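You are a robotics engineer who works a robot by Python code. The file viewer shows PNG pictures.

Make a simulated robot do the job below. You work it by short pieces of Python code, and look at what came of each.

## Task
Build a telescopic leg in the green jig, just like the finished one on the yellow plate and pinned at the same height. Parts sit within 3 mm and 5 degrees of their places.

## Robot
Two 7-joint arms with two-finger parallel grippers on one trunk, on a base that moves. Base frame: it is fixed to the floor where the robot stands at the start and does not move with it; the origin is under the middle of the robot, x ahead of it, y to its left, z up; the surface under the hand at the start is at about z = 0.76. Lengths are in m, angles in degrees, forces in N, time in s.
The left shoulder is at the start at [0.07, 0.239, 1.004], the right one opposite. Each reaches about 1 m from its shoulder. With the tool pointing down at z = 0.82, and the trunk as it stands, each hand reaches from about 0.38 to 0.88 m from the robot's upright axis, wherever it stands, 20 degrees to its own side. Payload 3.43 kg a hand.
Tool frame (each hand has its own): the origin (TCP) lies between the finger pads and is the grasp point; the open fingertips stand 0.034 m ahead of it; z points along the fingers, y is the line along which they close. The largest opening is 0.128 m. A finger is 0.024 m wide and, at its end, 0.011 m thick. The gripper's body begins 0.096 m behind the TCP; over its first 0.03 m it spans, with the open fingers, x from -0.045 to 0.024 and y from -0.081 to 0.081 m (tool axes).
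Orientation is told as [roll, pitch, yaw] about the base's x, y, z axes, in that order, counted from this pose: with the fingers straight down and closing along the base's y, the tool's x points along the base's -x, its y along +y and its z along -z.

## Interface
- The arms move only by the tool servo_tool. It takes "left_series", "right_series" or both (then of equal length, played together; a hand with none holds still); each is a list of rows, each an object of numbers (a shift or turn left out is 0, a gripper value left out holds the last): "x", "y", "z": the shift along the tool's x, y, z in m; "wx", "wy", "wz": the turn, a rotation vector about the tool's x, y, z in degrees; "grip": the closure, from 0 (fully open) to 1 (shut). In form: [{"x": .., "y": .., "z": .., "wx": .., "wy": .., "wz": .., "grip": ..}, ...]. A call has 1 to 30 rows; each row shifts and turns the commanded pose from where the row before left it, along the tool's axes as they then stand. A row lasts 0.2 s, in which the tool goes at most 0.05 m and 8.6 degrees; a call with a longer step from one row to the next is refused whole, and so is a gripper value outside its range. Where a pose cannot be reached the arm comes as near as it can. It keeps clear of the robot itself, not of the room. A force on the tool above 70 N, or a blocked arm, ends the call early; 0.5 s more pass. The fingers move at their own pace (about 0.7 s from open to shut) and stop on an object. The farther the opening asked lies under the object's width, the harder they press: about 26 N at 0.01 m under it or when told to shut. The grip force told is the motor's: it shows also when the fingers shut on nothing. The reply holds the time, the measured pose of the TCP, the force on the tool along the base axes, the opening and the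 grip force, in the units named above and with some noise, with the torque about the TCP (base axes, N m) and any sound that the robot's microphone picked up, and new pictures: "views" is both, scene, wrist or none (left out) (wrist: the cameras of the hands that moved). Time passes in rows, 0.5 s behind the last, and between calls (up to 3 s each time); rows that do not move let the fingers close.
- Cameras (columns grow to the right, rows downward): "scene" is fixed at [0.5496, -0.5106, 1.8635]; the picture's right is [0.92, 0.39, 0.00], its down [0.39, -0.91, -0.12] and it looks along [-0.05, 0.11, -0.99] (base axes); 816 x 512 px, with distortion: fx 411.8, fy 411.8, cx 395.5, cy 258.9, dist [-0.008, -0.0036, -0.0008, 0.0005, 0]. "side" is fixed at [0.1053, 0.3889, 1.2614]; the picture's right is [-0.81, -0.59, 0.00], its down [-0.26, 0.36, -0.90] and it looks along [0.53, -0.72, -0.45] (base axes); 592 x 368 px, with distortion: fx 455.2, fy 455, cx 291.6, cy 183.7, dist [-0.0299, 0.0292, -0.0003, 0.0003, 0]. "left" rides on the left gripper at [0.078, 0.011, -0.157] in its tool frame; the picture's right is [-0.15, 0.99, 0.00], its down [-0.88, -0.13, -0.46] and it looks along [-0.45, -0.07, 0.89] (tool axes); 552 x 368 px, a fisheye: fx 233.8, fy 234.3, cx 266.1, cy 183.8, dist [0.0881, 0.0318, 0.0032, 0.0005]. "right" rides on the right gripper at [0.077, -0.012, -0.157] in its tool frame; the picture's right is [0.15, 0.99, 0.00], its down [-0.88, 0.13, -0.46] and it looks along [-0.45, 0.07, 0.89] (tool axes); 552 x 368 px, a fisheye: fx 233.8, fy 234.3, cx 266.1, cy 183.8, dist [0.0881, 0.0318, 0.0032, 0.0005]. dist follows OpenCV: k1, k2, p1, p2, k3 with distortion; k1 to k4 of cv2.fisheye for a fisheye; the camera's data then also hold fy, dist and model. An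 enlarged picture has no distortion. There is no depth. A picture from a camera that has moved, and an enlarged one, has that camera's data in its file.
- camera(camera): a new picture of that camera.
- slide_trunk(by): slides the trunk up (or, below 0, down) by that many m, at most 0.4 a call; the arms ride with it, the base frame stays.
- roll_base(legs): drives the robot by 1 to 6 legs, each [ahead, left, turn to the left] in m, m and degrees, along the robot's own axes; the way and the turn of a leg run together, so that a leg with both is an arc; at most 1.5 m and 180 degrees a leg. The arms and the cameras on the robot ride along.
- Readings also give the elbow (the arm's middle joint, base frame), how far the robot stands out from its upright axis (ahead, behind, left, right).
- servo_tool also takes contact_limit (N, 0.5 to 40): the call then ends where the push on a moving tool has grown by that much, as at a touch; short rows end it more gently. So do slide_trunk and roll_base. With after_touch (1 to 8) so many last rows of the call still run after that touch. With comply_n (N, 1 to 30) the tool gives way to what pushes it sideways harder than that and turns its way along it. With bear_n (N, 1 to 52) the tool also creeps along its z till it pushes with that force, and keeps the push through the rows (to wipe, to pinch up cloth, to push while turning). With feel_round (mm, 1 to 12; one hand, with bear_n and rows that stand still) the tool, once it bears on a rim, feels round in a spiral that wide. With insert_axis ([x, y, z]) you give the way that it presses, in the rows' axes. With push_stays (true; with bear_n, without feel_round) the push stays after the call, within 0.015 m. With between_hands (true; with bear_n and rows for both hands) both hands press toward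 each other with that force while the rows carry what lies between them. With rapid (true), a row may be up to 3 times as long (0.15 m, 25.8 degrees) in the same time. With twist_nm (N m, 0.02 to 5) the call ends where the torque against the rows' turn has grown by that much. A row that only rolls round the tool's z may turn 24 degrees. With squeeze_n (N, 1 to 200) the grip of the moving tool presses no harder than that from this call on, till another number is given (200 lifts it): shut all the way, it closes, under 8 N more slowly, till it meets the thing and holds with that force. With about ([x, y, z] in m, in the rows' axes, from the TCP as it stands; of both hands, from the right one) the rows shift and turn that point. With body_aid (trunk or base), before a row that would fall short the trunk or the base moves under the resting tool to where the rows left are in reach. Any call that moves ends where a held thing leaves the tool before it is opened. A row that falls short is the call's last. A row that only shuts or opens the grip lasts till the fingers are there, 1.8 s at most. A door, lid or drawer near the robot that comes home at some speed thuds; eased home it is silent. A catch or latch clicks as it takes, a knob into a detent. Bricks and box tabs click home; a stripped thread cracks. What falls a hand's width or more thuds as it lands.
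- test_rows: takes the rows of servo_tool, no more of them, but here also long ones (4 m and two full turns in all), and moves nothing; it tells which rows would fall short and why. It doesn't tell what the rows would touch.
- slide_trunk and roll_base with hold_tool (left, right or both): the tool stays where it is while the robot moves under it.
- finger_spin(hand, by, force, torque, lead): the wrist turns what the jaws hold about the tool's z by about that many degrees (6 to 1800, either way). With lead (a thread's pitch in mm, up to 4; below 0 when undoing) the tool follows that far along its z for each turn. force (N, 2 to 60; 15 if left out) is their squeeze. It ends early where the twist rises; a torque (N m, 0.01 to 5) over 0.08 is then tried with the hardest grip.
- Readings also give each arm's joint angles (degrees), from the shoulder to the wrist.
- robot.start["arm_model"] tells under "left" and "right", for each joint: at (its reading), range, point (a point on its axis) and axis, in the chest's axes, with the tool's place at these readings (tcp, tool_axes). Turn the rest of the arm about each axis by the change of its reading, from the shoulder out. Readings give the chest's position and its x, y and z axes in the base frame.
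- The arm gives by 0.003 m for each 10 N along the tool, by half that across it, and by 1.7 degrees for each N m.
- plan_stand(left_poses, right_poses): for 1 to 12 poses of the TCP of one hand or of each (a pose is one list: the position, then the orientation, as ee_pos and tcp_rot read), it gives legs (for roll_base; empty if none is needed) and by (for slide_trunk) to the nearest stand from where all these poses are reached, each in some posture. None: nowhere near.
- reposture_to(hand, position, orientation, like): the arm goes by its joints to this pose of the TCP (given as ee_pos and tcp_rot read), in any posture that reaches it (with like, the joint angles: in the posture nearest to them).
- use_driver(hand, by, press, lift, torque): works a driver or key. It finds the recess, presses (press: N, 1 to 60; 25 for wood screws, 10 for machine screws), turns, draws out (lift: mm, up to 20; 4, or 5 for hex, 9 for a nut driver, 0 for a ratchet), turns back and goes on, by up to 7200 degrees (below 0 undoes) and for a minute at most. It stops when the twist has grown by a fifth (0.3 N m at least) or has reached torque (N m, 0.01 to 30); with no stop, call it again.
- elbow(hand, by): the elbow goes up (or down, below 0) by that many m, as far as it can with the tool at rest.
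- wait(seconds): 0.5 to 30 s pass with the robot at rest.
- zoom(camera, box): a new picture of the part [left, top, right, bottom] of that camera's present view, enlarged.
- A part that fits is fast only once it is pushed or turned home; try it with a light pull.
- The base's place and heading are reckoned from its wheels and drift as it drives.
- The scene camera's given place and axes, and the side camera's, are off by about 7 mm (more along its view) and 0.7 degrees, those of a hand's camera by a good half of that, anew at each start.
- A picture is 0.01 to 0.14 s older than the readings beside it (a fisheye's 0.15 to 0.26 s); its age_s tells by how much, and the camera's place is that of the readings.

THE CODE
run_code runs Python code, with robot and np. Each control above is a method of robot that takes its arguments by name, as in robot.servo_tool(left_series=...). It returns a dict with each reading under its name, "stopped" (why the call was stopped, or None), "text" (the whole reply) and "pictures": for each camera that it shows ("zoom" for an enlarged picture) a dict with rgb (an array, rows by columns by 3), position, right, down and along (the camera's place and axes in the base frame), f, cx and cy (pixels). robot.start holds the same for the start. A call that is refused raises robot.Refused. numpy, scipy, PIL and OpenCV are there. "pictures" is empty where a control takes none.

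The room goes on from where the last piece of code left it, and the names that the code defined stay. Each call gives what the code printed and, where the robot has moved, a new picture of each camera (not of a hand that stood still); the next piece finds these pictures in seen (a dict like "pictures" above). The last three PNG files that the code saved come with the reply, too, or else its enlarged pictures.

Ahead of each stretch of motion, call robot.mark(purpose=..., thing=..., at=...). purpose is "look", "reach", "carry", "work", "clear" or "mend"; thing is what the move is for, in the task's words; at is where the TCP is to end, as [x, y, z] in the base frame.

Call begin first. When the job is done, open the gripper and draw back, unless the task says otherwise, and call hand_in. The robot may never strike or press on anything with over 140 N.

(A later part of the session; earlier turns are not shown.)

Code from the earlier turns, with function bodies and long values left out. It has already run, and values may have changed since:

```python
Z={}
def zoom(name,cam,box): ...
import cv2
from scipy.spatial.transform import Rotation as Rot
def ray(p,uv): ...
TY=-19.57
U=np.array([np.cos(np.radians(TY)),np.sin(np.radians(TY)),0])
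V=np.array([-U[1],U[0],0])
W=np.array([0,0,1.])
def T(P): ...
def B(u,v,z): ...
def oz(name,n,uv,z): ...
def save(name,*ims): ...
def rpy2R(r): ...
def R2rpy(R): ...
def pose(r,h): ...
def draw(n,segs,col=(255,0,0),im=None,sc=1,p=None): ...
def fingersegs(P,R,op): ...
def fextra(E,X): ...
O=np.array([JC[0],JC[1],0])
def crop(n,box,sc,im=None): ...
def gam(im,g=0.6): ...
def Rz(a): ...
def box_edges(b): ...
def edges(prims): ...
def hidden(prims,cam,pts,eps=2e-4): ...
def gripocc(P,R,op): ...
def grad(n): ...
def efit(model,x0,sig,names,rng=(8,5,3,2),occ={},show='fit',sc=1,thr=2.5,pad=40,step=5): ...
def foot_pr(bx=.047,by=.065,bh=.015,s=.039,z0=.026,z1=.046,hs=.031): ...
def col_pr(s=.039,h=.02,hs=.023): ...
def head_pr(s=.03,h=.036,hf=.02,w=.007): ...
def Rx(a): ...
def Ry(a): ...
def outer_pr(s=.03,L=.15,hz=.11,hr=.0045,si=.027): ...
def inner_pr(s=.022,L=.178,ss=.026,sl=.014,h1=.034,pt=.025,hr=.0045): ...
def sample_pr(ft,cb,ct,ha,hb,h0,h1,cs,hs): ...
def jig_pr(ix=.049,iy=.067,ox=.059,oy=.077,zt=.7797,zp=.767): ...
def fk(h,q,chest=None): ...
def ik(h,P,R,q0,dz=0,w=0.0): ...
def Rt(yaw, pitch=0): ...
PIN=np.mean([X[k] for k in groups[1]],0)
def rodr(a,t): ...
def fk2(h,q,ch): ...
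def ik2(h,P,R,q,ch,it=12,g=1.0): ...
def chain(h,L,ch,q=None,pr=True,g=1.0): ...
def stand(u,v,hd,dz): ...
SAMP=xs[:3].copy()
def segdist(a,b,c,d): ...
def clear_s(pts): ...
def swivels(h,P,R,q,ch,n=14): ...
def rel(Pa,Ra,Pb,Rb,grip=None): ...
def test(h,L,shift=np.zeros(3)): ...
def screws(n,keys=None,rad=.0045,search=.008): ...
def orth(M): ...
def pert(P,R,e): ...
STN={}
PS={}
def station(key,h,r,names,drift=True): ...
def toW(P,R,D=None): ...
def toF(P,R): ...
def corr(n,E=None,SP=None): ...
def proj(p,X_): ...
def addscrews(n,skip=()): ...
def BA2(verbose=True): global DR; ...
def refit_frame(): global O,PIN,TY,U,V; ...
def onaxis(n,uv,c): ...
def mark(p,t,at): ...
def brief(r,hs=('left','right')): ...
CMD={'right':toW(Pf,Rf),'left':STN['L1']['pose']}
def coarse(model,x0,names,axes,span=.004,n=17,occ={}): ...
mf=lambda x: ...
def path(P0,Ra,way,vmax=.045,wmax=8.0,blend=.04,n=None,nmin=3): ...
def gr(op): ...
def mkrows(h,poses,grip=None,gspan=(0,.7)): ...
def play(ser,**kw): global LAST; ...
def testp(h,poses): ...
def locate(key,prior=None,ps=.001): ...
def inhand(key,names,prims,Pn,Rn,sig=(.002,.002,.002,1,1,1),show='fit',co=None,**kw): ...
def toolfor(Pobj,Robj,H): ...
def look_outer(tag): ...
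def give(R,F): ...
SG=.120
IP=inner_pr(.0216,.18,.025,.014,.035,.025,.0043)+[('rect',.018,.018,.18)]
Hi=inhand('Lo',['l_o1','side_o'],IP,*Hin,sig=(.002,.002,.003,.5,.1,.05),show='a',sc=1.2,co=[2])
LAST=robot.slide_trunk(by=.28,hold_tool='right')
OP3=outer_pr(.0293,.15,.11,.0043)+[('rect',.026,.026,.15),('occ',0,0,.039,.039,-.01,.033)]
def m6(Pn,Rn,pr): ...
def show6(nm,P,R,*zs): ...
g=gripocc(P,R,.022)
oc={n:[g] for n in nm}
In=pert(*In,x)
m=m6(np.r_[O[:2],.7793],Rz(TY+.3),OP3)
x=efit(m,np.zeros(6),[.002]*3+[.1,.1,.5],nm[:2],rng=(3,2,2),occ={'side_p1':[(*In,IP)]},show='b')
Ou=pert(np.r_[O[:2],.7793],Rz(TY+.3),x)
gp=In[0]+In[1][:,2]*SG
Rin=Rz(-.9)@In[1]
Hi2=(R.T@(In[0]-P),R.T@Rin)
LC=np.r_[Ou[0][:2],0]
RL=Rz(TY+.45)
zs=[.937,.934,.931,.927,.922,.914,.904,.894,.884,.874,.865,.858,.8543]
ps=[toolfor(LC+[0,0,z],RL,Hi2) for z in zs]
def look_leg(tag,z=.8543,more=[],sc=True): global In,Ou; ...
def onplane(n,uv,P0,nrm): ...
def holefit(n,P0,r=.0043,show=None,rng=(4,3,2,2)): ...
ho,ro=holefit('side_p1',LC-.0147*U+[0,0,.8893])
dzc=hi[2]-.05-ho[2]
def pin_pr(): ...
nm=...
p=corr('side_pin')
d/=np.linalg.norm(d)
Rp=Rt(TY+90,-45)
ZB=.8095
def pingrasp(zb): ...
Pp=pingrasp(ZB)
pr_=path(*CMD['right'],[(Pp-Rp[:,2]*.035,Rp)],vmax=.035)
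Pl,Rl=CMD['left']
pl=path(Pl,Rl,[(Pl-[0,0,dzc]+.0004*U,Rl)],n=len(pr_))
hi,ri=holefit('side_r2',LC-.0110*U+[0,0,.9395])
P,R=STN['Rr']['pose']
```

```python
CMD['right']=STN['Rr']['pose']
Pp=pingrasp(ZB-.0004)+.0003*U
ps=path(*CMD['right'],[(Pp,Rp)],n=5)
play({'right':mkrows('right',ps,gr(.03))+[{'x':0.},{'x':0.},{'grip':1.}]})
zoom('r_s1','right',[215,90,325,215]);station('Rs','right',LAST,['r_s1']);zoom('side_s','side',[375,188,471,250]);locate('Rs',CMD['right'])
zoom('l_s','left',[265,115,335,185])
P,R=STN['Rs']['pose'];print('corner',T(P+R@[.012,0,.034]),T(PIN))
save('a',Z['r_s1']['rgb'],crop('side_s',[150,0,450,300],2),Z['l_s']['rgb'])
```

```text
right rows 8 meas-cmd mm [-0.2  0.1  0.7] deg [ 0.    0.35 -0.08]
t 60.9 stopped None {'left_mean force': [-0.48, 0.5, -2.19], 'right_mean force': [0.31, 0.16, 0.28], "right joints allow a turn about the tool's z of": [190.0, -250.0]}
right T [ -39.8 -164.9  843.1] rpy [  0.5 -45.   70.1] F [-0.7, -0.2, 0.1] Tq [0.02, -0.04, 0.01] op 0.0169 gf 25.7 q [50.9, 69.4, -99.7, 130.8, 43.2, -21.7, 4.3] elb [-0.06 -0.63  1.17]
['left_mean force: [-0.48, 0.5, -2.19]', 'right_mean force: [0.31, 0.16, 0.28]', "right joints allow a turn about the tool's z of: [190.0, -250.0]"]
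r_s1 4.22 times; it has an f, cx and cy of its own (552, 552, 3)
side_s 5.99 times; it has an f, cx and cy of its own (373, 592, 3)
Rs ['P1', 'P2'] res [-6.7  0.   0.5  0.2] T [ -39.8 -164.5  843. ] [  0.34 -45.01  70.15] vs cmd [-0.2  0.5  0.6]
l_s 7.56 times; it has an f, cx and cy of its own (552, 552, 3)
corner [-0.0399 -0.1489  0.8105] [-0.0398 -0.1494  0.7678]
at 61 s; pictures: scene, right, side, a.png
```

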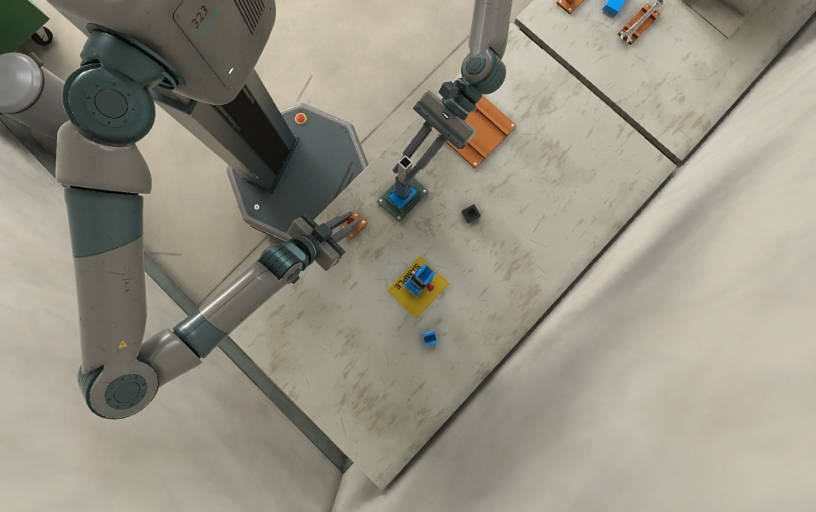

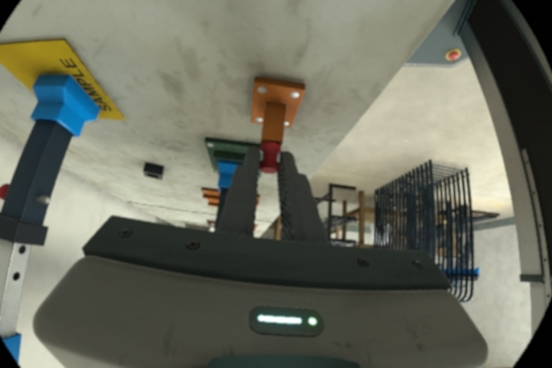

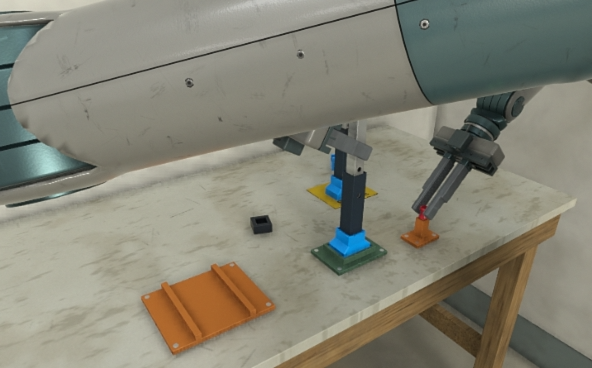

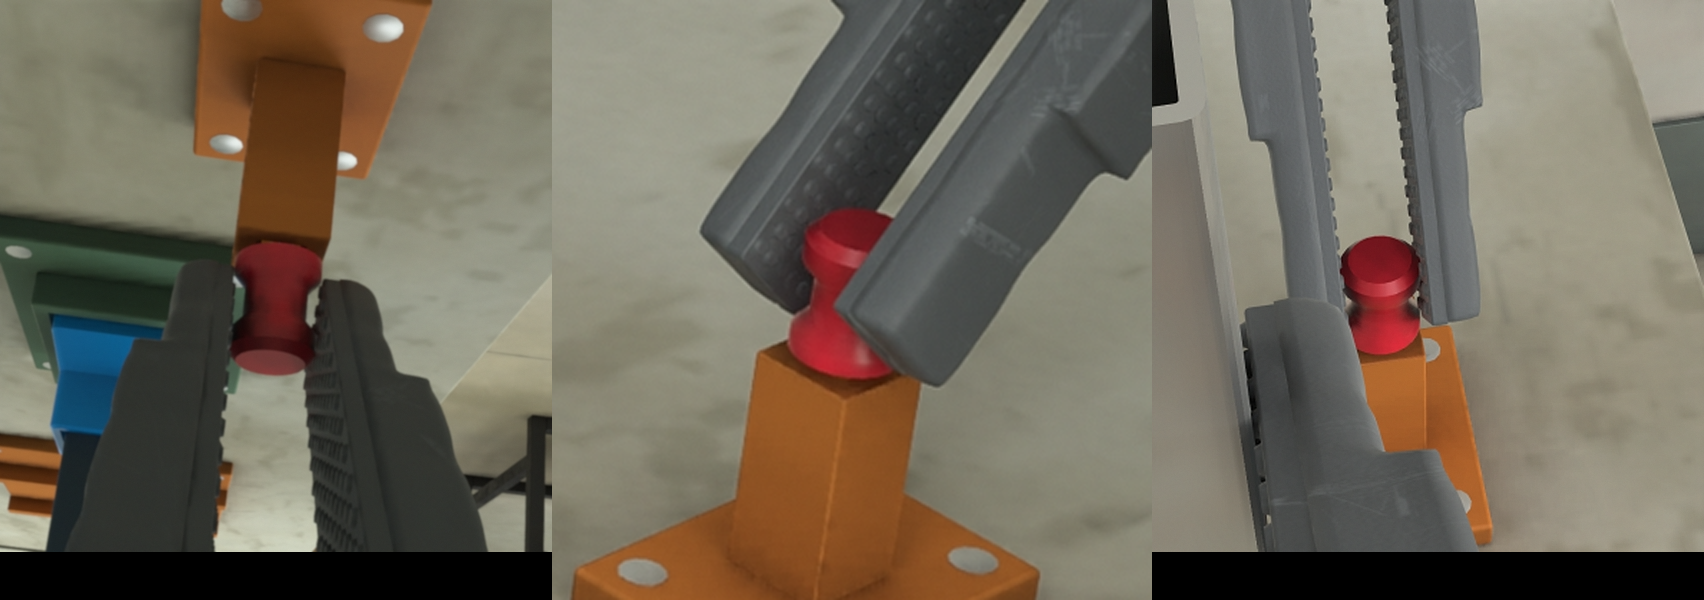

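```python
def boxpts(lo,hi,st=.012):
    ax=[np.linspace(a,b,max(2,int((b-a)/st)+1)) for a,b in zip(lo,hi)];return np.stack(np.meshgrid(*ax),-1).reshape(-1,3)
def gpts(op):
    return np.vstack([boxpts((-.013,op/2,-.096),(.013,op/2+.018,.034)),boxpts((-.013,-op/2-.018,-.096),(.013,-op/2,.034)),boxpts((-.045,-.07,-.15),(.024,.07,-.096),.02),boxpts((-.045,-.045,-.28),(.045,.045,-.15),.03),boxpts((.06,-.035,-.2),(.115,.035,-.145),.02),boxpts((-.085,-.03,-.16),(-.045,.03,-.11),.02)])
def cdist(Pts,c,z1,r): return (np.sqrt(((Pts[:,:2]-c[:2])**2).sum(1)+np.maximum(Pts[:,2]-z1,0)**2)-r).min()
from scipy.spatial import cKDTree
def chest(): return (np.array(LAST['chest position'])+[.003,0,-.003],np.array(LAST['chest axes']).T)
def check(h,ps,op,extra=np.zeros((0,3)),legtop=1.03):
    o='left' if h=='right' else 'right';kd=cKDTree(gpts(LAST[o+'_opening'])@CMD[o][1].T+CMD[o][0]);G=np.vstack([gpts(op),extra]);q=np.array(LAST[h+'_joint angles'])
    for P,R in ps:
        w=G@R.T+P;q,e,pts=ik2(h,P,R,q,chest(),it=8,g=.5)
        print(np.round(T(P),3),'sample %.0f leg %.0f other %.0f forearm %.0f'%(1000*cdist(w,SAMP,1.035,.027),1000*cdist(w,LC,legtop,.022),1000*kd.query(w)[0].min(),1000*clear_s(pts)),np.round(q),round(e,1),np.round(T(pts[3]),2))
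CMD['right']=STN['Rs']['pose'];P0,Ra=CMD['right']
Hp=(Ra.T@(np.r_[PIN[:2],ZB]-P0),Rp.T@Rz(TY+90));Hp[0][1]=0;print(Hp)
Rpin=RL@Ry(90)  # pin's z (toward the knob) along +u
HOLE=LC+.0147*U+[0,0,.8892]
Ppre,Rins=toolfor(HOLE+RL[:,0]*.05,Rpin,Hp);print(T(Ppre),R2rpy(Rins))
lift=[(P0+[0,0,z],Ra) for z in (.006,.018,.034)]
ps=lift+path(*lift[-1],[(P0+[0,0,.085],Ra,.03),(B(.05,-.085,1.0),Rt(TY+45,0),.06),(Ppre+[0,0,.075],Rins)],vmax=.035,wmax=7.5)
check('right',ps+[(Ppre,Rins)],.018,np.array([Hp[0]-Hp[1][:,2]*.042]))
print(len(ps),robot.test_rows(right_series=mkrows('right',ps+[(Ppre,Rins),(Ppre-.055*U,Rins)]))['text'])
```

```text
(array([0.0131, 0.    , 0.0344]), array([[-0.7071, -0.    , -0.7071],
       [-0.    ,  1.    ,  0.    ],
       [ 0.7071,  0.    , -0.7071]]))
[0.099  0.0003 0.9042] [  0.      45.     -19.0543]
[-0.04  -0.164  0.849] sample 144 leg 110 other 164 forearm 237 [  52.   70. -100.  131.   45.  -22.    4.] 0.0 [-0.06 -0.63  1.17]
[-0.04  -0.164  0.861] sample 144 leg 110 other 165 forearm 237 [  53.   71. -100.  133.   46.  -23.    3.] 0.0 [-0.06 -0.64  1.17]
[-0.04  -0.164  0.877] sample 144 leg 110 other 156 forearm 237 [ 55.  72. -99. 135.  48. -24.   3.] 0.0 [-0.06 -0.64  1.18]
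[-0.04  -0.164  0.893] sample 144 leg 110 other 147 forearm 237 [ 56.  73. -99. 137.  50. -26.   2.] 0.0 [-0.06 -0.64  1.19]
[-0.038 -0.163  0.92 ] sample 142 leg 109 other 133 forearm 238 [ 59.  74. -98. 140.  53. -30.   4.] 0.0 [-0.06 -0.65  1.2 ]
[-0.03  -0.156  0.936] sample 131 leg 104 other 121 forearm 231 [ 61.  72. -95. 142.  53. -38.  12.] 0.0 [-0.05 -0.64  1.2 ]
[-0.02  -0.147  0.944] sample 117 leg 96 other 108 forearm 220 [ 64.  68. -92. 143.  54. -48.  21.] 0.0 [-0.02 -0.62  1.2 ]
[-0.009 -0.137  0.952] sample 104 leg 85 other 96 forearm 209 [ 67.  64. -90. 142.  57. -57.  29.] 0.0 [-0.   -0.59  1.2 ]
[ 0.001 -0.128  0.961] sample 93 leg 73 other 85 forearm 200 [ 70.  59. -89. 141.  61. -65.  36.] 0.0 [ 0.02 -0.56  1.2 ]
[ 0.012 -0.119  0.969] sample 83 leg 63 other 74 forearm 193 [ 73.  54. -88. 139.  66. -72.  42.] 0.0 [ 0.05 -0.53  1.2 ]
[ 0.022 -0.109  0.978] sample 74 leg 55 other 63 forearm 188 [ 76.  50. -88. 135.  71. -78.  48.] 0.0 [ 0.06 -0.5   1.21]
[ 0.033 -0.1    0.986] sample 69 leg 49 other 54 forearm 182 [ 79.  45. -88. 131.  76. -83.  53.] 0.0 [ 0.08 -0.47  1.22]
[ 0.043 -0.091  0.993] sample 65 leg 46 other 44 forearm 175 [ 81.  41. -88. 126.  81. -87.  56.] 0.0 [ 0.09 -0.44  1.23]
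[ 0.051 -0.081  0.996] sample 59 leg 43 other 36 forearm 166 [ 83.  38. -89. 120.  86. -89.  59.] 0.0 [ 0.1  -0.42  1.24]
[ 0.058 -0.071  0.996] sample 53 leg 40 other 31 forearm 155 [ 83.  36. -89. 114.  91. -91.  60.] 0.0 [ 0.1  -0.4   1.24]
[ 0.064 -0.061  0.994] sample 45 leg 34 other 26 forearm 141 [ 83.  34. -90. 108.  96. -91.  61.] 0.0 [ 0.11 -0.38  1.24]
[ 0.07  -0.051  0.992] sample 40 leg 28 other 19 forearm 128 [ 83.  32. -90. 102. 101. -92.  62.] 0.0 [ 0.11 -0.37  1.23]
[ 0.075 -0.041  0.989] sample 38 leg 24 other 16 forearm 116 [ 82.  30. -90.  95. 106. -93.  63.] 0.0 [ 0.11 -0.35  1.23]
[ 0.081 -0.031  0.987] sample 37 leg 25 other 16 forearm 105 [ 82.  28. -91.  89. 110. -94.  63.] 0.0 [ 0.11 -0.34  1.22]
[ 0.087 -0.021  0.984] sample 39 leg 14 other 23 forearm 93 [ 81.  26. -91.  82. 115. -96.  64.] 0.0 [ 0.11 -0.32  1.22]
[ 0.093 -0.01   0.982] sample 41 leg 3 other 11 forearm 82 [ 80.  24. -91.  75. 119. -98.  65.] 0.0 [ 0.11 -0.31  1.21]
[ 0.097 -0.003  0.98 ] sample 44 leg -0 other 10 forearm 74 [ 80.  22. -92.  70. 122. -99.  66.] 0.0 [ 0.11 -0.3   1.21]
[0.099 0.    0.979] sample 46 leg 1 other 10 forearm 70 [ 79.  21. -92.  68. 124. -99.  67.] 0.0 [ 0.11 -0.29  1.2 ]
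[0.099 0.    0.904] sample 45 leg 1 other 66 forearm 13 [ 74.  19. -94.  62. 121. -96.  61.] 0.0 [ 0.1  -0.28  1.17]
23 every row is in reach
at 61 s; pictures: scene, side
```

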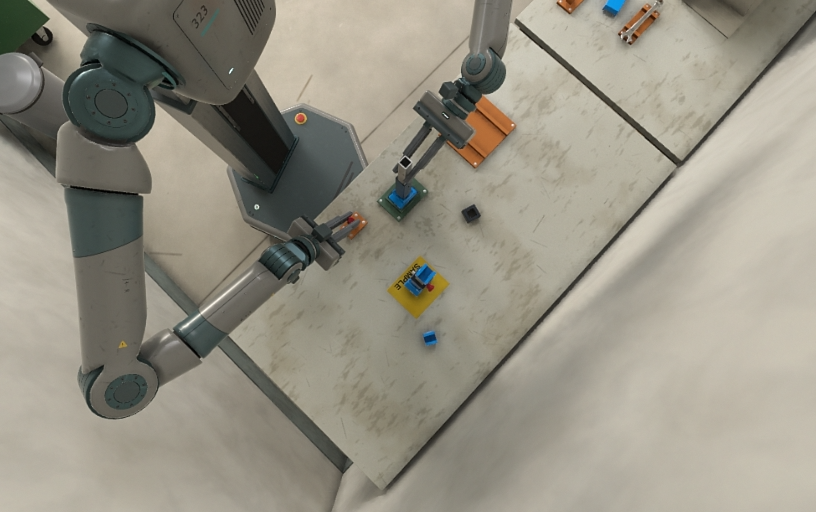

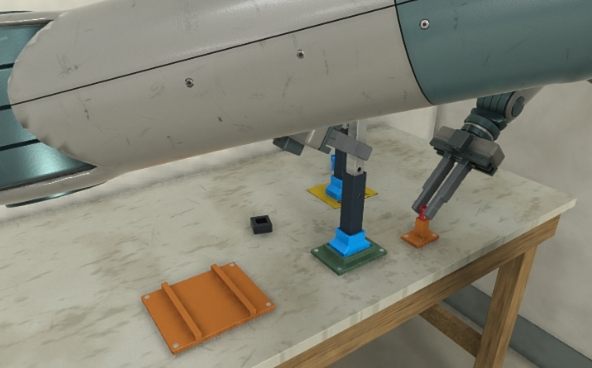

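```python
tip=np.array([Hp[0]-Hp[1][:,2]*.042])
for roll in (0,-8,-14):
    Rpin=RL@Rx(roll)@Ry(90);Ppre,Rins=toolfor(HOLE+RL[:,0]*.05,Rpin,Hp);print(roll,R2rpy(Rins))
    ps=lift+path(*lift[-1],[(P0+[0,0,.085],Ra,.03),(B(.062,-.088,1.0),Rt(TY+45,0),.06),(Ppre+[0,0,.06]+.025*U,Rins)],vmax=.035,wmax=7.5)
    import io,contextlib
    s=io.StringIO()
    with contextlib.redirect_stdout(s): check('right',ps+[(Ppre,Rins),(Ppre-.025*U,Rins),(Ppre-.053*U,Rins)],.018,tip)
    print('\n'.join(s.getvalue().split('\n')[(11 if roll==-8 else -5):]))
    print(len(ps),robot.test_rows(right_series=mkrows('right',ps+[(Ppre,Rins),(Ppre-.056*U,Rins)]))['text'])
```

```text
0 [  0.      45.     -19.0543]
[0.124 0.    0.964] sample 45 leg 26 other 20 forearm 62 [  79.   19.  -93.   60.  123. -102.   61.] 0.0 [ 0.11 -0.27  1.2 ]
[0.099 0.    0.904] sample 45 leg 1 other 66 forearm 14 [ 74.  19. -95.  62. 121. -96.  61.] 0.0 [ 0.1  -0.28  1.17]
[0.074 0.    0.904] sample 45 leg -20 other 54 forearm 12 [ 74.  21. -95.  69. 121. -93.  65.] 0.0 [ 0.1  -0.29  1.17]
[0.046 0.    0.904] sample 46 leg -7 other 35 forearm 13 [ 74.  22. -95.  75. 121. -90.  69.] 0.0 [ 0.1  -0.3   1.16]

23 every row is in reach
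-8 [-11.2413  44.4451 -26.9775]
[ 0.039 -0.105  0.984] sample 62 leg 53 other 58 forearm 178 [ 79.  47. -88. 131.  75. -81.  50.] 0.0 [ 0.08 -0.48  1.22]
[ 0.051 -0.096  0.991] sample 57 leg 49 other 50 forearm 173 [ 81.  43. -88. 126.  80. -86.  53.] 0.0 [ 0.09 -0.45  1.23]
[ 0.06  -0.087  0.995] sample 53 leg 50 other 45 forearm 165 [ 83.  40. -89. 121.  84. -89.  56.] 0.0 [ 0.1  -0.43  1.24]
[ 0.069 -0.077  0.995] sample 47 leg 50 other 43 forearm 154 [ 84.  37. -90. 115.  89. -91.  58.] 0.0 [ 0.1  -0.41  1.24]
[ 0.076 -0.068  0.992] sample 42 leg 49 other 40 forearm 142 [ 84.  34. -91. 108.  94. -92.  59.] 0.0 [ 0.11 -0.39  1.24]
[ 0.083 -0.058  0.988] sample 38 leg 44 other 34 forearm 130 [ 84.  32. -91. 102.  98. -93.  60.] 0.0 [ 0.11 -0.37  1.24]
[ 0.09  -0.048  0.984] sample 36 leg 42 other 34 forearm 119 [ 83.  29. -92.  95. 102. -95.  61.] 0.0 [ 0.11 -0.35  1.24]
[ 0.096 -0.038  0.98 ] sample 36 leg 43 other 35 forearm 108 [ 83.  26. -93.  88. 107. -96.  62.] 0.0 [ 0.11 -0.33  1.23]
[ 0.103 -0.028  0.976] sample 39 leg 36 other 39 forearm 98 [ 83.  24. -94.  81. 111. -98.  63.] 0.0 [ 0.11 -0.31  1.23]
[ 0.11  -0.018  0.972] sample 44 leg 28 other 30 forearm 89 [  82.   21.  -94.   73.  115. -100.   63.] 0.0 [ 0.11 -0.29  1.22]
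[ 0.117 -0.008  0.968] sample 50 leg 24 other 19 forearm 79 [  81.   18.  -95.   65.  119. -103.   64.] 0.0 [ 0.11 -0.27  1.21]
[ 0.122 -0.001  0.965] sample 54 leg 24 other 18 forearm 73 [  81.   16.  -96.   58.  122. -104.   65.] 0.0 [ 0.1  -0.25  1.21]
[0.124 0.002 0.964] sample 57 leg 26 other 20 forearm 70 [  80.   15.  -97.   55.  124. -105.   65.] 0.0 [ 0.1  -0.24  1.21]
[0.099 0.002 0.904] sample 53 leg 1 other 63 forearm 26 [  76.   15.  -99.   57.  122. -100.   64.] 0.0 [ 0.1  -0.25  1.17]
[0.074 0.002 0.904] sample 55 leg -20 other 46 forearm 25 [ 76.  17. -99.  65. 122. -97.  69.] 0.0 [ 0.1  -0.26  1.17]
[0.046 0.002 0.904] sample 59 leg -7 other 34 forearm 26 [ 76.  19. -99.  72. 122. -94.  73.] 0.0 [ 0.1  -0.27  1.17]

24 every row is in reach
-14 [-19.4228  43.3224 -32.6541]
[0.124 0.004 0.964] sample 65 leg 26 other 20 forearm 76 [  81.   12. -100.   51.  124. -109.   67.] 0.0 [ 0.1  -0.22  1.21]
[0.099 0.004 0.904] sample 60 leg 1 other 54 forearm 35 [  77.   12. -101.   53.  122. -103.   67.] 0.0 [ 0.09 -0.22  1.18]
[0.074 0.004 0.904] sample 61 leg -20 other 33 forearm 34 [  77.   14. -102.   61.  123. -100.   71.] 0.0 [ 0.1  -0.24  1.18]
[0.046 0.004 0.904] sample 68 leg -7 other 20 forearm 35 [  77.   16. -102.   68.  123.  -97.   76.] 0.0 [ 0.1  -0.25  1.18]

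24 every row is in reach
at 61 s; pictures: scene, side
```

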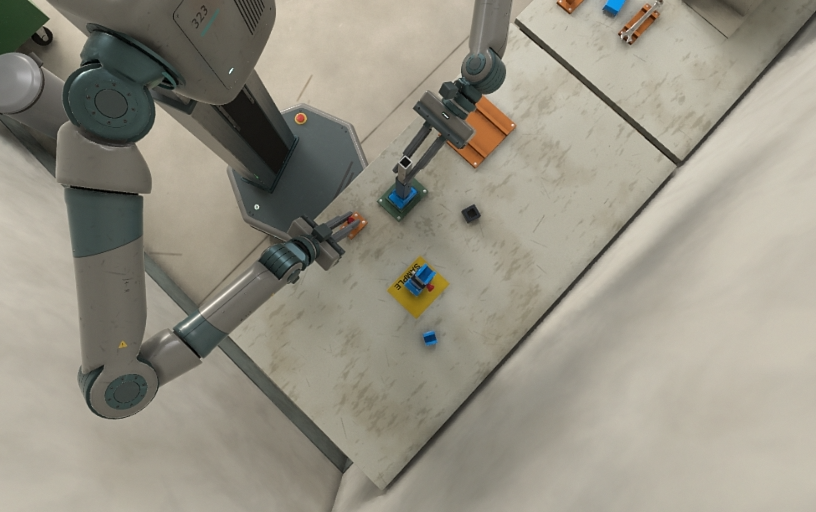

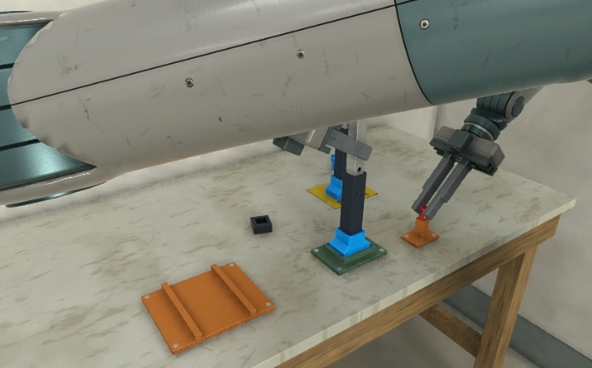

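```python
Rpin=RL@Rx(-8)@Ry(90);Ppre,Rins=toolfor(HOLE+RL[:,0]*.05,Rpin,Hp)
ps=lift+path(*lift[-1],[(P0+[0,0,.088],Ra,.028),(B(.062,-.088,1.0),Rt(TY+45,0),.06),(Ppre+[0,0,.06]+.025*U,Rins)],vmax=.033,wmax=7.5)
mark('carry','pin',Ppre)
play({'right':mkrows('right',ps)})
check('right',[CMD['right'],(Ppre+[0,0,.03]+.012*U,Rins),(Ppre,Rins),(Ppre-.053*U,Rins)],.018,tip)
zoom('r_t1','right',[215,70,335,200]);station('Rt','right',LAST,['r_t1']);locate('Rt',CMD['right'])
def pin_pr(L=.042): return [('circ',(0,0,.022),2,.007),('circ',(0,0,.020),2,.009),('circ',(0,0,0),2,.009),('circ',(0,0,-L+.004),2,.0038),('circ',(0,0,-L),2,.002)]
def pinsegs(key,H,L=.042):
    P,R=STN[key]['pose'];p,r=P+R@H[0],R@H[1];return [(p+r@a,p+r@b) for a,b in edges(pin_pr(L))]
save('a',draw('r_t1',pinsegs('Rt',Hp),col=(255,255,0),sc=1.6))
```

```text
right rows 24 meas-cmd mm [-1.7  3.7  2.3] deg [ 0.17 -0.07  0.27]
t 66.7 stopped None {"right joints allow a turn about the tool's z of": [120.0, -240.0]}
right T [122.3   6.1 966.4] rpy [-11.   44.4 -26.5] F [-0.4, 0.0, -0.4] Tq [-0.03, -0.03, 0.01] op 0.0169 gf 25.9 q [77.6, 15.0, -89.9, 56.1, 118.1, -108.0, 66.9] elb [ 0.1  -0.25  1.2 ]
["right joints allow a turn about the tool's z of: [120.0, -240.0]"]
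[0.124 0.002 0.964] sample 57 leg 26 other 20 forearm 63 [  78.   15.  -91.   56.  119. -108.   66.] 0.0 [ 0.1  -0.25  1.19]
[0.111 0.002 0.934] sample 55 leg 13 other 36 forearm 41 [  76.   15.  -93.   57.  119. -105.   66.] 0.0 [ 0.1  -0.25  1.18]
[0.099 0.002 0.904] sample 53 leg 1 other 63 forearm 21 [  74.   15.  -94.   58.  118. -102.   66.] 0.0 [ 0.09 -0.25  1.16]
[0.046 0.002 0.904] sample 59 leg -7 other 34 forearm 20 [ 73.  19. -94.  72. 119. -96.  74.] 0.0 [ 0.1  -0.28  1.16]
r_t1 3.95 times; it has an f, cx and cy of its own (552, 552, 3)
Rt ['J1', 'J2', 'J4', 'P1'] res [ 0.4 -0.3  0.2  0.5 -0.6 -0.1 -0.   0. ] T [123.3   4.7 966.3] [-11.11  44.41 -26.6 ] vs cmd [-0.7  2.3  2.2]
at 67 s; pictures: scene, right, side, a.png
```

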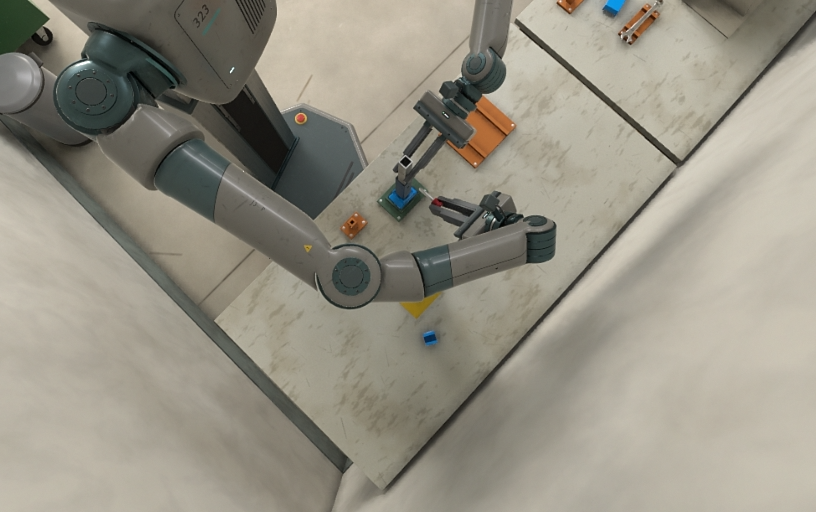

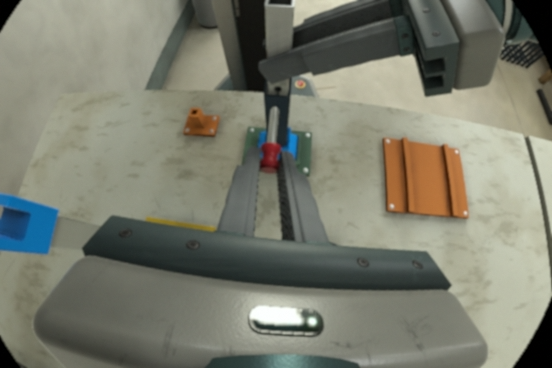

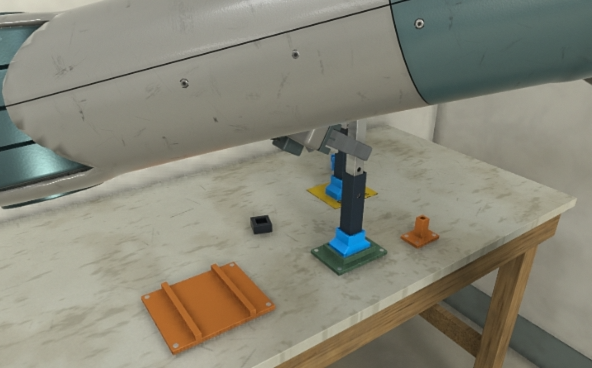

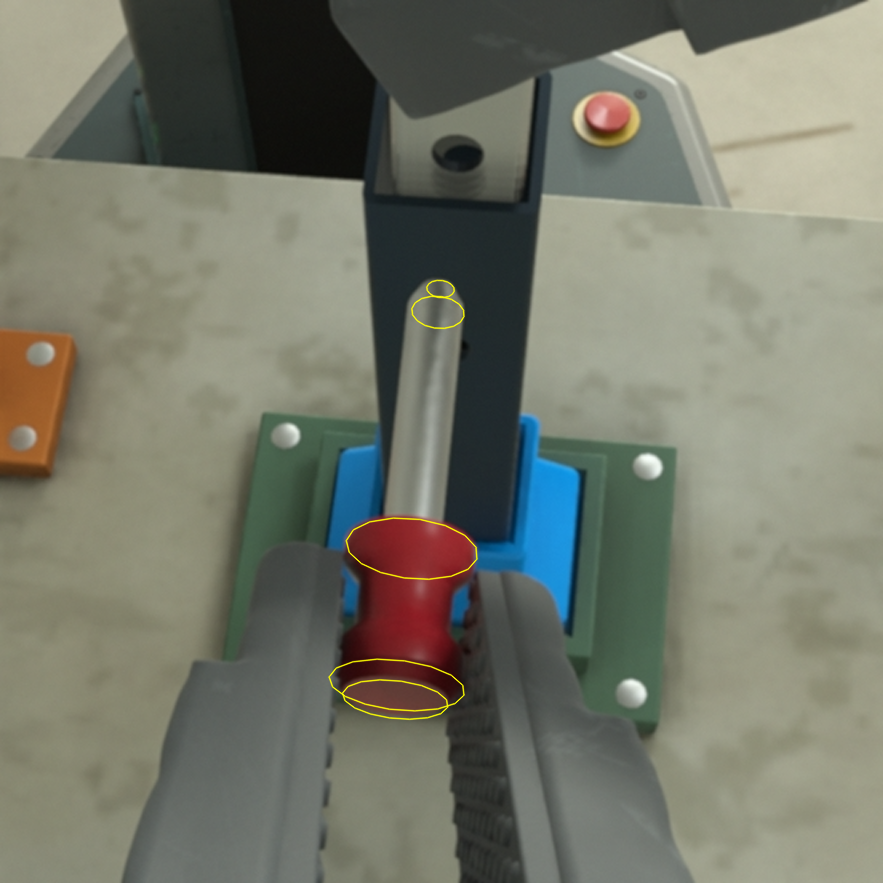

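```python
HC=np.array([SAMP*[1,1,0]+Rz(-17.6)@[a*.015,b*.015,1.05] for a in(-1,0,1) for b in(-1,0,1)])
def clear_s(pts):
    d=(pts[4]-pts[5])/np.linalg.norm(pts[4]-pts[5]);A=pts[5]+np.linspace(0,.33,60)[:,None]*d
    return np.linalg.norm(A[:,None]-HC[None],axis=-1).min()-.04
q=np.array(LAST['right_joint angles']);p,r,pts,_=fk2('right',q,chest());print(T(p),T(pts[3]),T(pts[4]),T(pts[5]))
for qq,e,pts in swivels('right',Ppre-.02*U,Rins,q,chest()): print(np.round(qq),np.round(T(pts[3]),3),round(clear_s(pts)*1000))
zoom('sc_t','scene',[357,150,493,235]);zoom('l_t','left',[150,150,310,265]);zoom('side_t','side',[280,135,376,205]);zoom('l_t2','left',[0,0,260,240])
station('Lt','left',LAST,['l_t','l_t2']);locate('Lt',CMD['left'])
save('a',draw('sc_t',pinsegs('Rt',Hp),col=(255,255,0)),draw('side_t',pinsegs('Rt',Hp),col=(255,255,0),sc=1.6));save('b',draw('l_t',pinsegs('Rt',Hp),col=(255,255,0)),Z['l_t2']['rgb'])
```

```text
[0.1222 0.005  0.9654] [ 0.1007 -0.2451  1.1915] [ 0.1795 -0.1678  1.1692] [0.2875 0.0304 1.1318]
[  61.   15.  -66.   63.   97. -115.   74.] [ 0.064 -0.258  1.086] -19
[  65.   16.  -75.   63.  104. -110.   73.] [ 0.076 -0.263  1.11 ] -7
[  70.   17.  -87.   63.  113. -103.   71.] [ 0.09  -0.264  1.143] 11
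[  76.   17. -100.   63.  123.  -97.   67.] [ 0.099 -0.258  1.177] 29
[  82.   15. -112.   63.  132.  -91.   63.] [ 0.105 -0.246  1.21 ] 46
[  87.   12. -124.   63.  142.  -86.   58.] [ 0.106 -0.229  1.241] 62
[  91.    9. -135.   63.  152.  -83.   52.] [ 0.103 -0.206  1.269] 76
[  95.    5. -146.   63.  163.  -80.   46.] [ 0.095 -0.179  1.291] 88
sc_t 6.00 times; it has an f, cx and cy of its own (510, 816, 3)
l_t 3.20 times; it has an f, cx and cy of its own (552, 552, 3)
side_t 5.32 times; it has an f, cx and cy of its own (373, 592, 3)
l_t2 0.95 times; it has an f, cx and cy of its own (552, 552, 3)
Lt ['P4', 'J3'] res [-0.6  0.1  2.4  0. ] T [  0.9  18.5 982.9] [-0.47 60.24 70.44] vs cmd [ 0.   0.9 -0.1]
at 67 s; pictures: a.png, b.png
```

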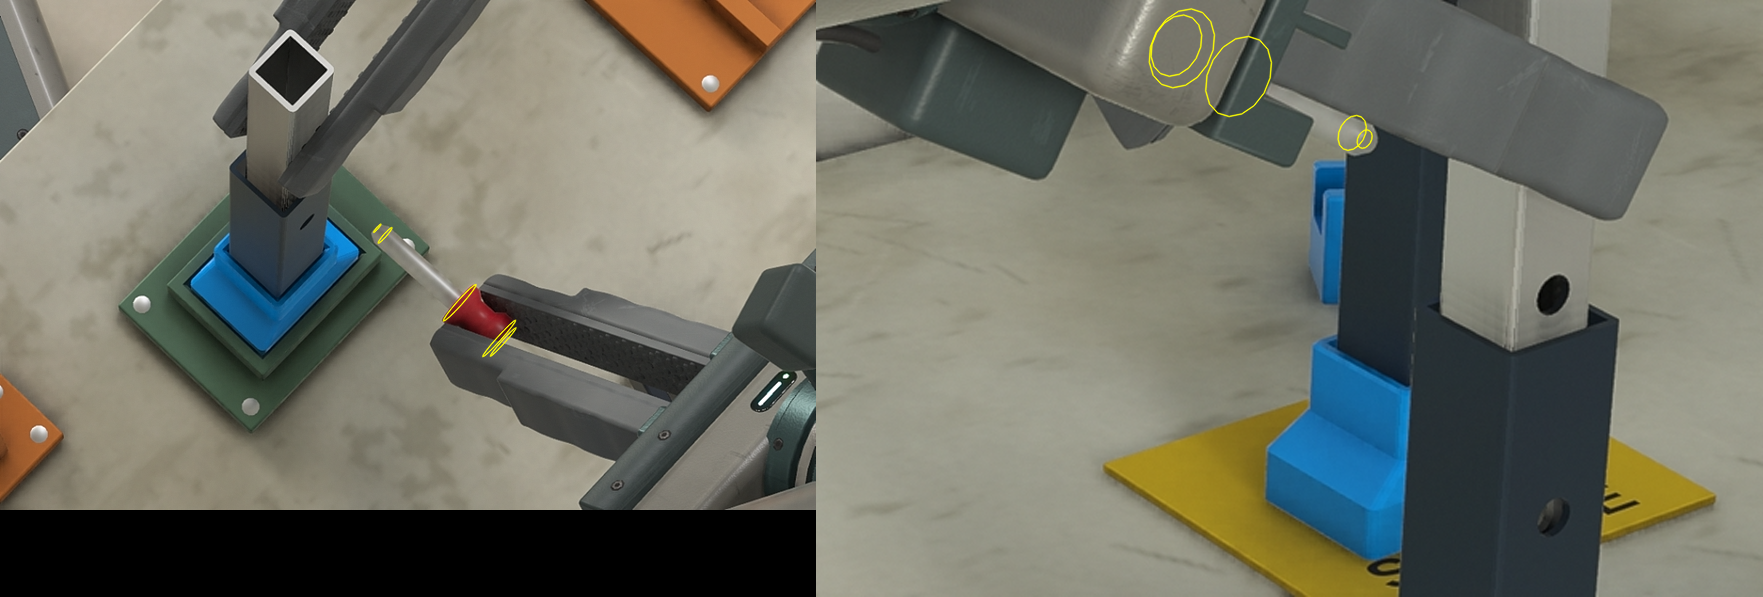

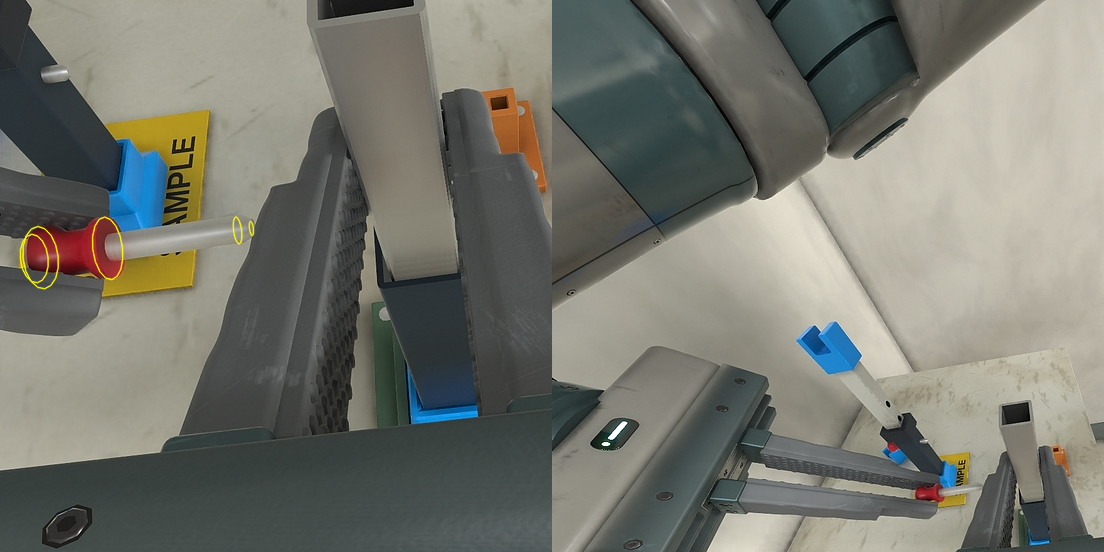

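```python
CMD['right']=STN['Rt']['pose']
LAST=robot.elbow(hand='right',by=.05);brief(LAST,['right'])
q=np.array(LAST['right_joint angles']);q,e,pts=ik2('right',Ppre,Rins,q,chest(),g=0);print('clear',clear_s(pts))
if clear_s(pts)>.03:
    ps=path(*CMD['right'],[(Ppre+.014*U+[0,0,.002],Rins,.015),(Ppre,Rins)],vmax=.018)
    play({'right':mkrows('right',ps)})
    print('clear',clear_s(fk2('right',np.array(LAST['right_joint angles']),chest())[2]))
def look_pin(tag):
    zoom('r_'+tag,'right',[235,60,320,180]);zoom('r_'+tag+'2','right',[205,40,345,220]);station('R'+tag,'right',LAST,['r_'+tag,'r_'+tag+'2']);locate('R'+tag,CMD['right'],ps=.002)
    zoom('sc_'+tag,'scene',[357,150,493,235]);zoom('side_'+tag,'side',[300,150,396,210]);zoom('l_'+tag,'left',[180,190,300,265]);PS['l_'+tag]='Lt'
    sg=pinsegs('R'+tag,Hp)+[(HOLE+RL@a,HOLE+RL@b) for a,b in edges([('circ',(0,0,0),0,.0043)])]
    for n in ['r_','sc_','side_','l_']: Z[n+tag]['ov']=draw(n+tag,sg,col=(255,255,0),im=gam(cv2.resize(Z[n+tag]['rgb'],None,fx=3,fy=3,interpolation=cv2.INTER_CUBIC)),sc=3)
    save('a',Z['r_'+tag]['ov'][100:1000,500:1200],Z['sc_'+tag]['ov'][450:1100,700:1400]);save('b',Z['side_'+tag]['ov'][150:1050,350:1300],Z['l_'+tag]['ov'][500:1300,100:1000])
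    P,R=STN['R'+tag]['pose'];show6('pin',P+R@Hp[0],R@Hp[1],-.042,0)
look_pin('u')
```

```text
t 68.0 stopped None {}
right T [123.1   4.3 966. ] rpy [-11.   44.4 -26.5] F [-0.2, -0.4, -0.1] Tq [-0.01, 0.04, 0.0] op 0.0169 gf 26.1 q [87.2, 13.2, -113.2, 56.2, 136.1, -98.4, 59.4] elb [ 0.1  -0.23  1.25]
clear 0.050213823076280466
right rows 6 meas-cmd mm [-1.1 -1.9  0.8] deg [ 0.08 -0.16 -0.06]
t 69.7 stopped None {"right joints allow a turn about the tool's z of": [120.0, -240.0]}
right T [ 97.9   0.5 904.9] rpy [-11.1  44.3 -26.9] F [-0.6, 1.1, -0.7] Tq [-0.01, -0.02, 0.0] op 0.0169 gf 26.1 q [82.8, 13.5, -114.5, 58.5, 134.1, -92.6, 59.5] elb [ 0.1  -0.24  1.22]
["right joints allow a turn about the tool's z of: [120.0, -240.0]"]
clear 0.05042753150539785
r_u 4.23 times; it has an f, cx and cy of its own (552, 552, 3)
r_u2 2.77 times; it has an f, cx and cy of its own (552, 552, 3)
Ru ['J1', 'J2', 'J3', 'J4', 'J1', 'J2', 'J3', 'J4', 'P1', 'P2'] res [ 0.1 -0.6 -0.4  0.3  0.5 -0.2 -0.5 -0.6  0.4  0.6 -0.1  0.9  0.3  0.9 -0.2 -0.   0.3 -0.2 -0.6 -0. ] T [101.4   1.  905.4] [-11.19  44.33 -26.98] vs cmd [ 2.4 -1.4  1.3]
sc_u 6.00 times; it has an f, cx and cy of its own (510, 816, 3)
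side_u 6.15 times; it has an f, cx and cy of its own (373, 592, 3)
l_u 4.35 times; it has an f, cx and cy of its own (552, 552, 3)
pin [[25.86, -1.61, 890.36], [67.86, -1.3, 890.45]] [-89.15  82.02 -88.74]
at 70 s; pictures: scene, right, side, a.png, b.png
```

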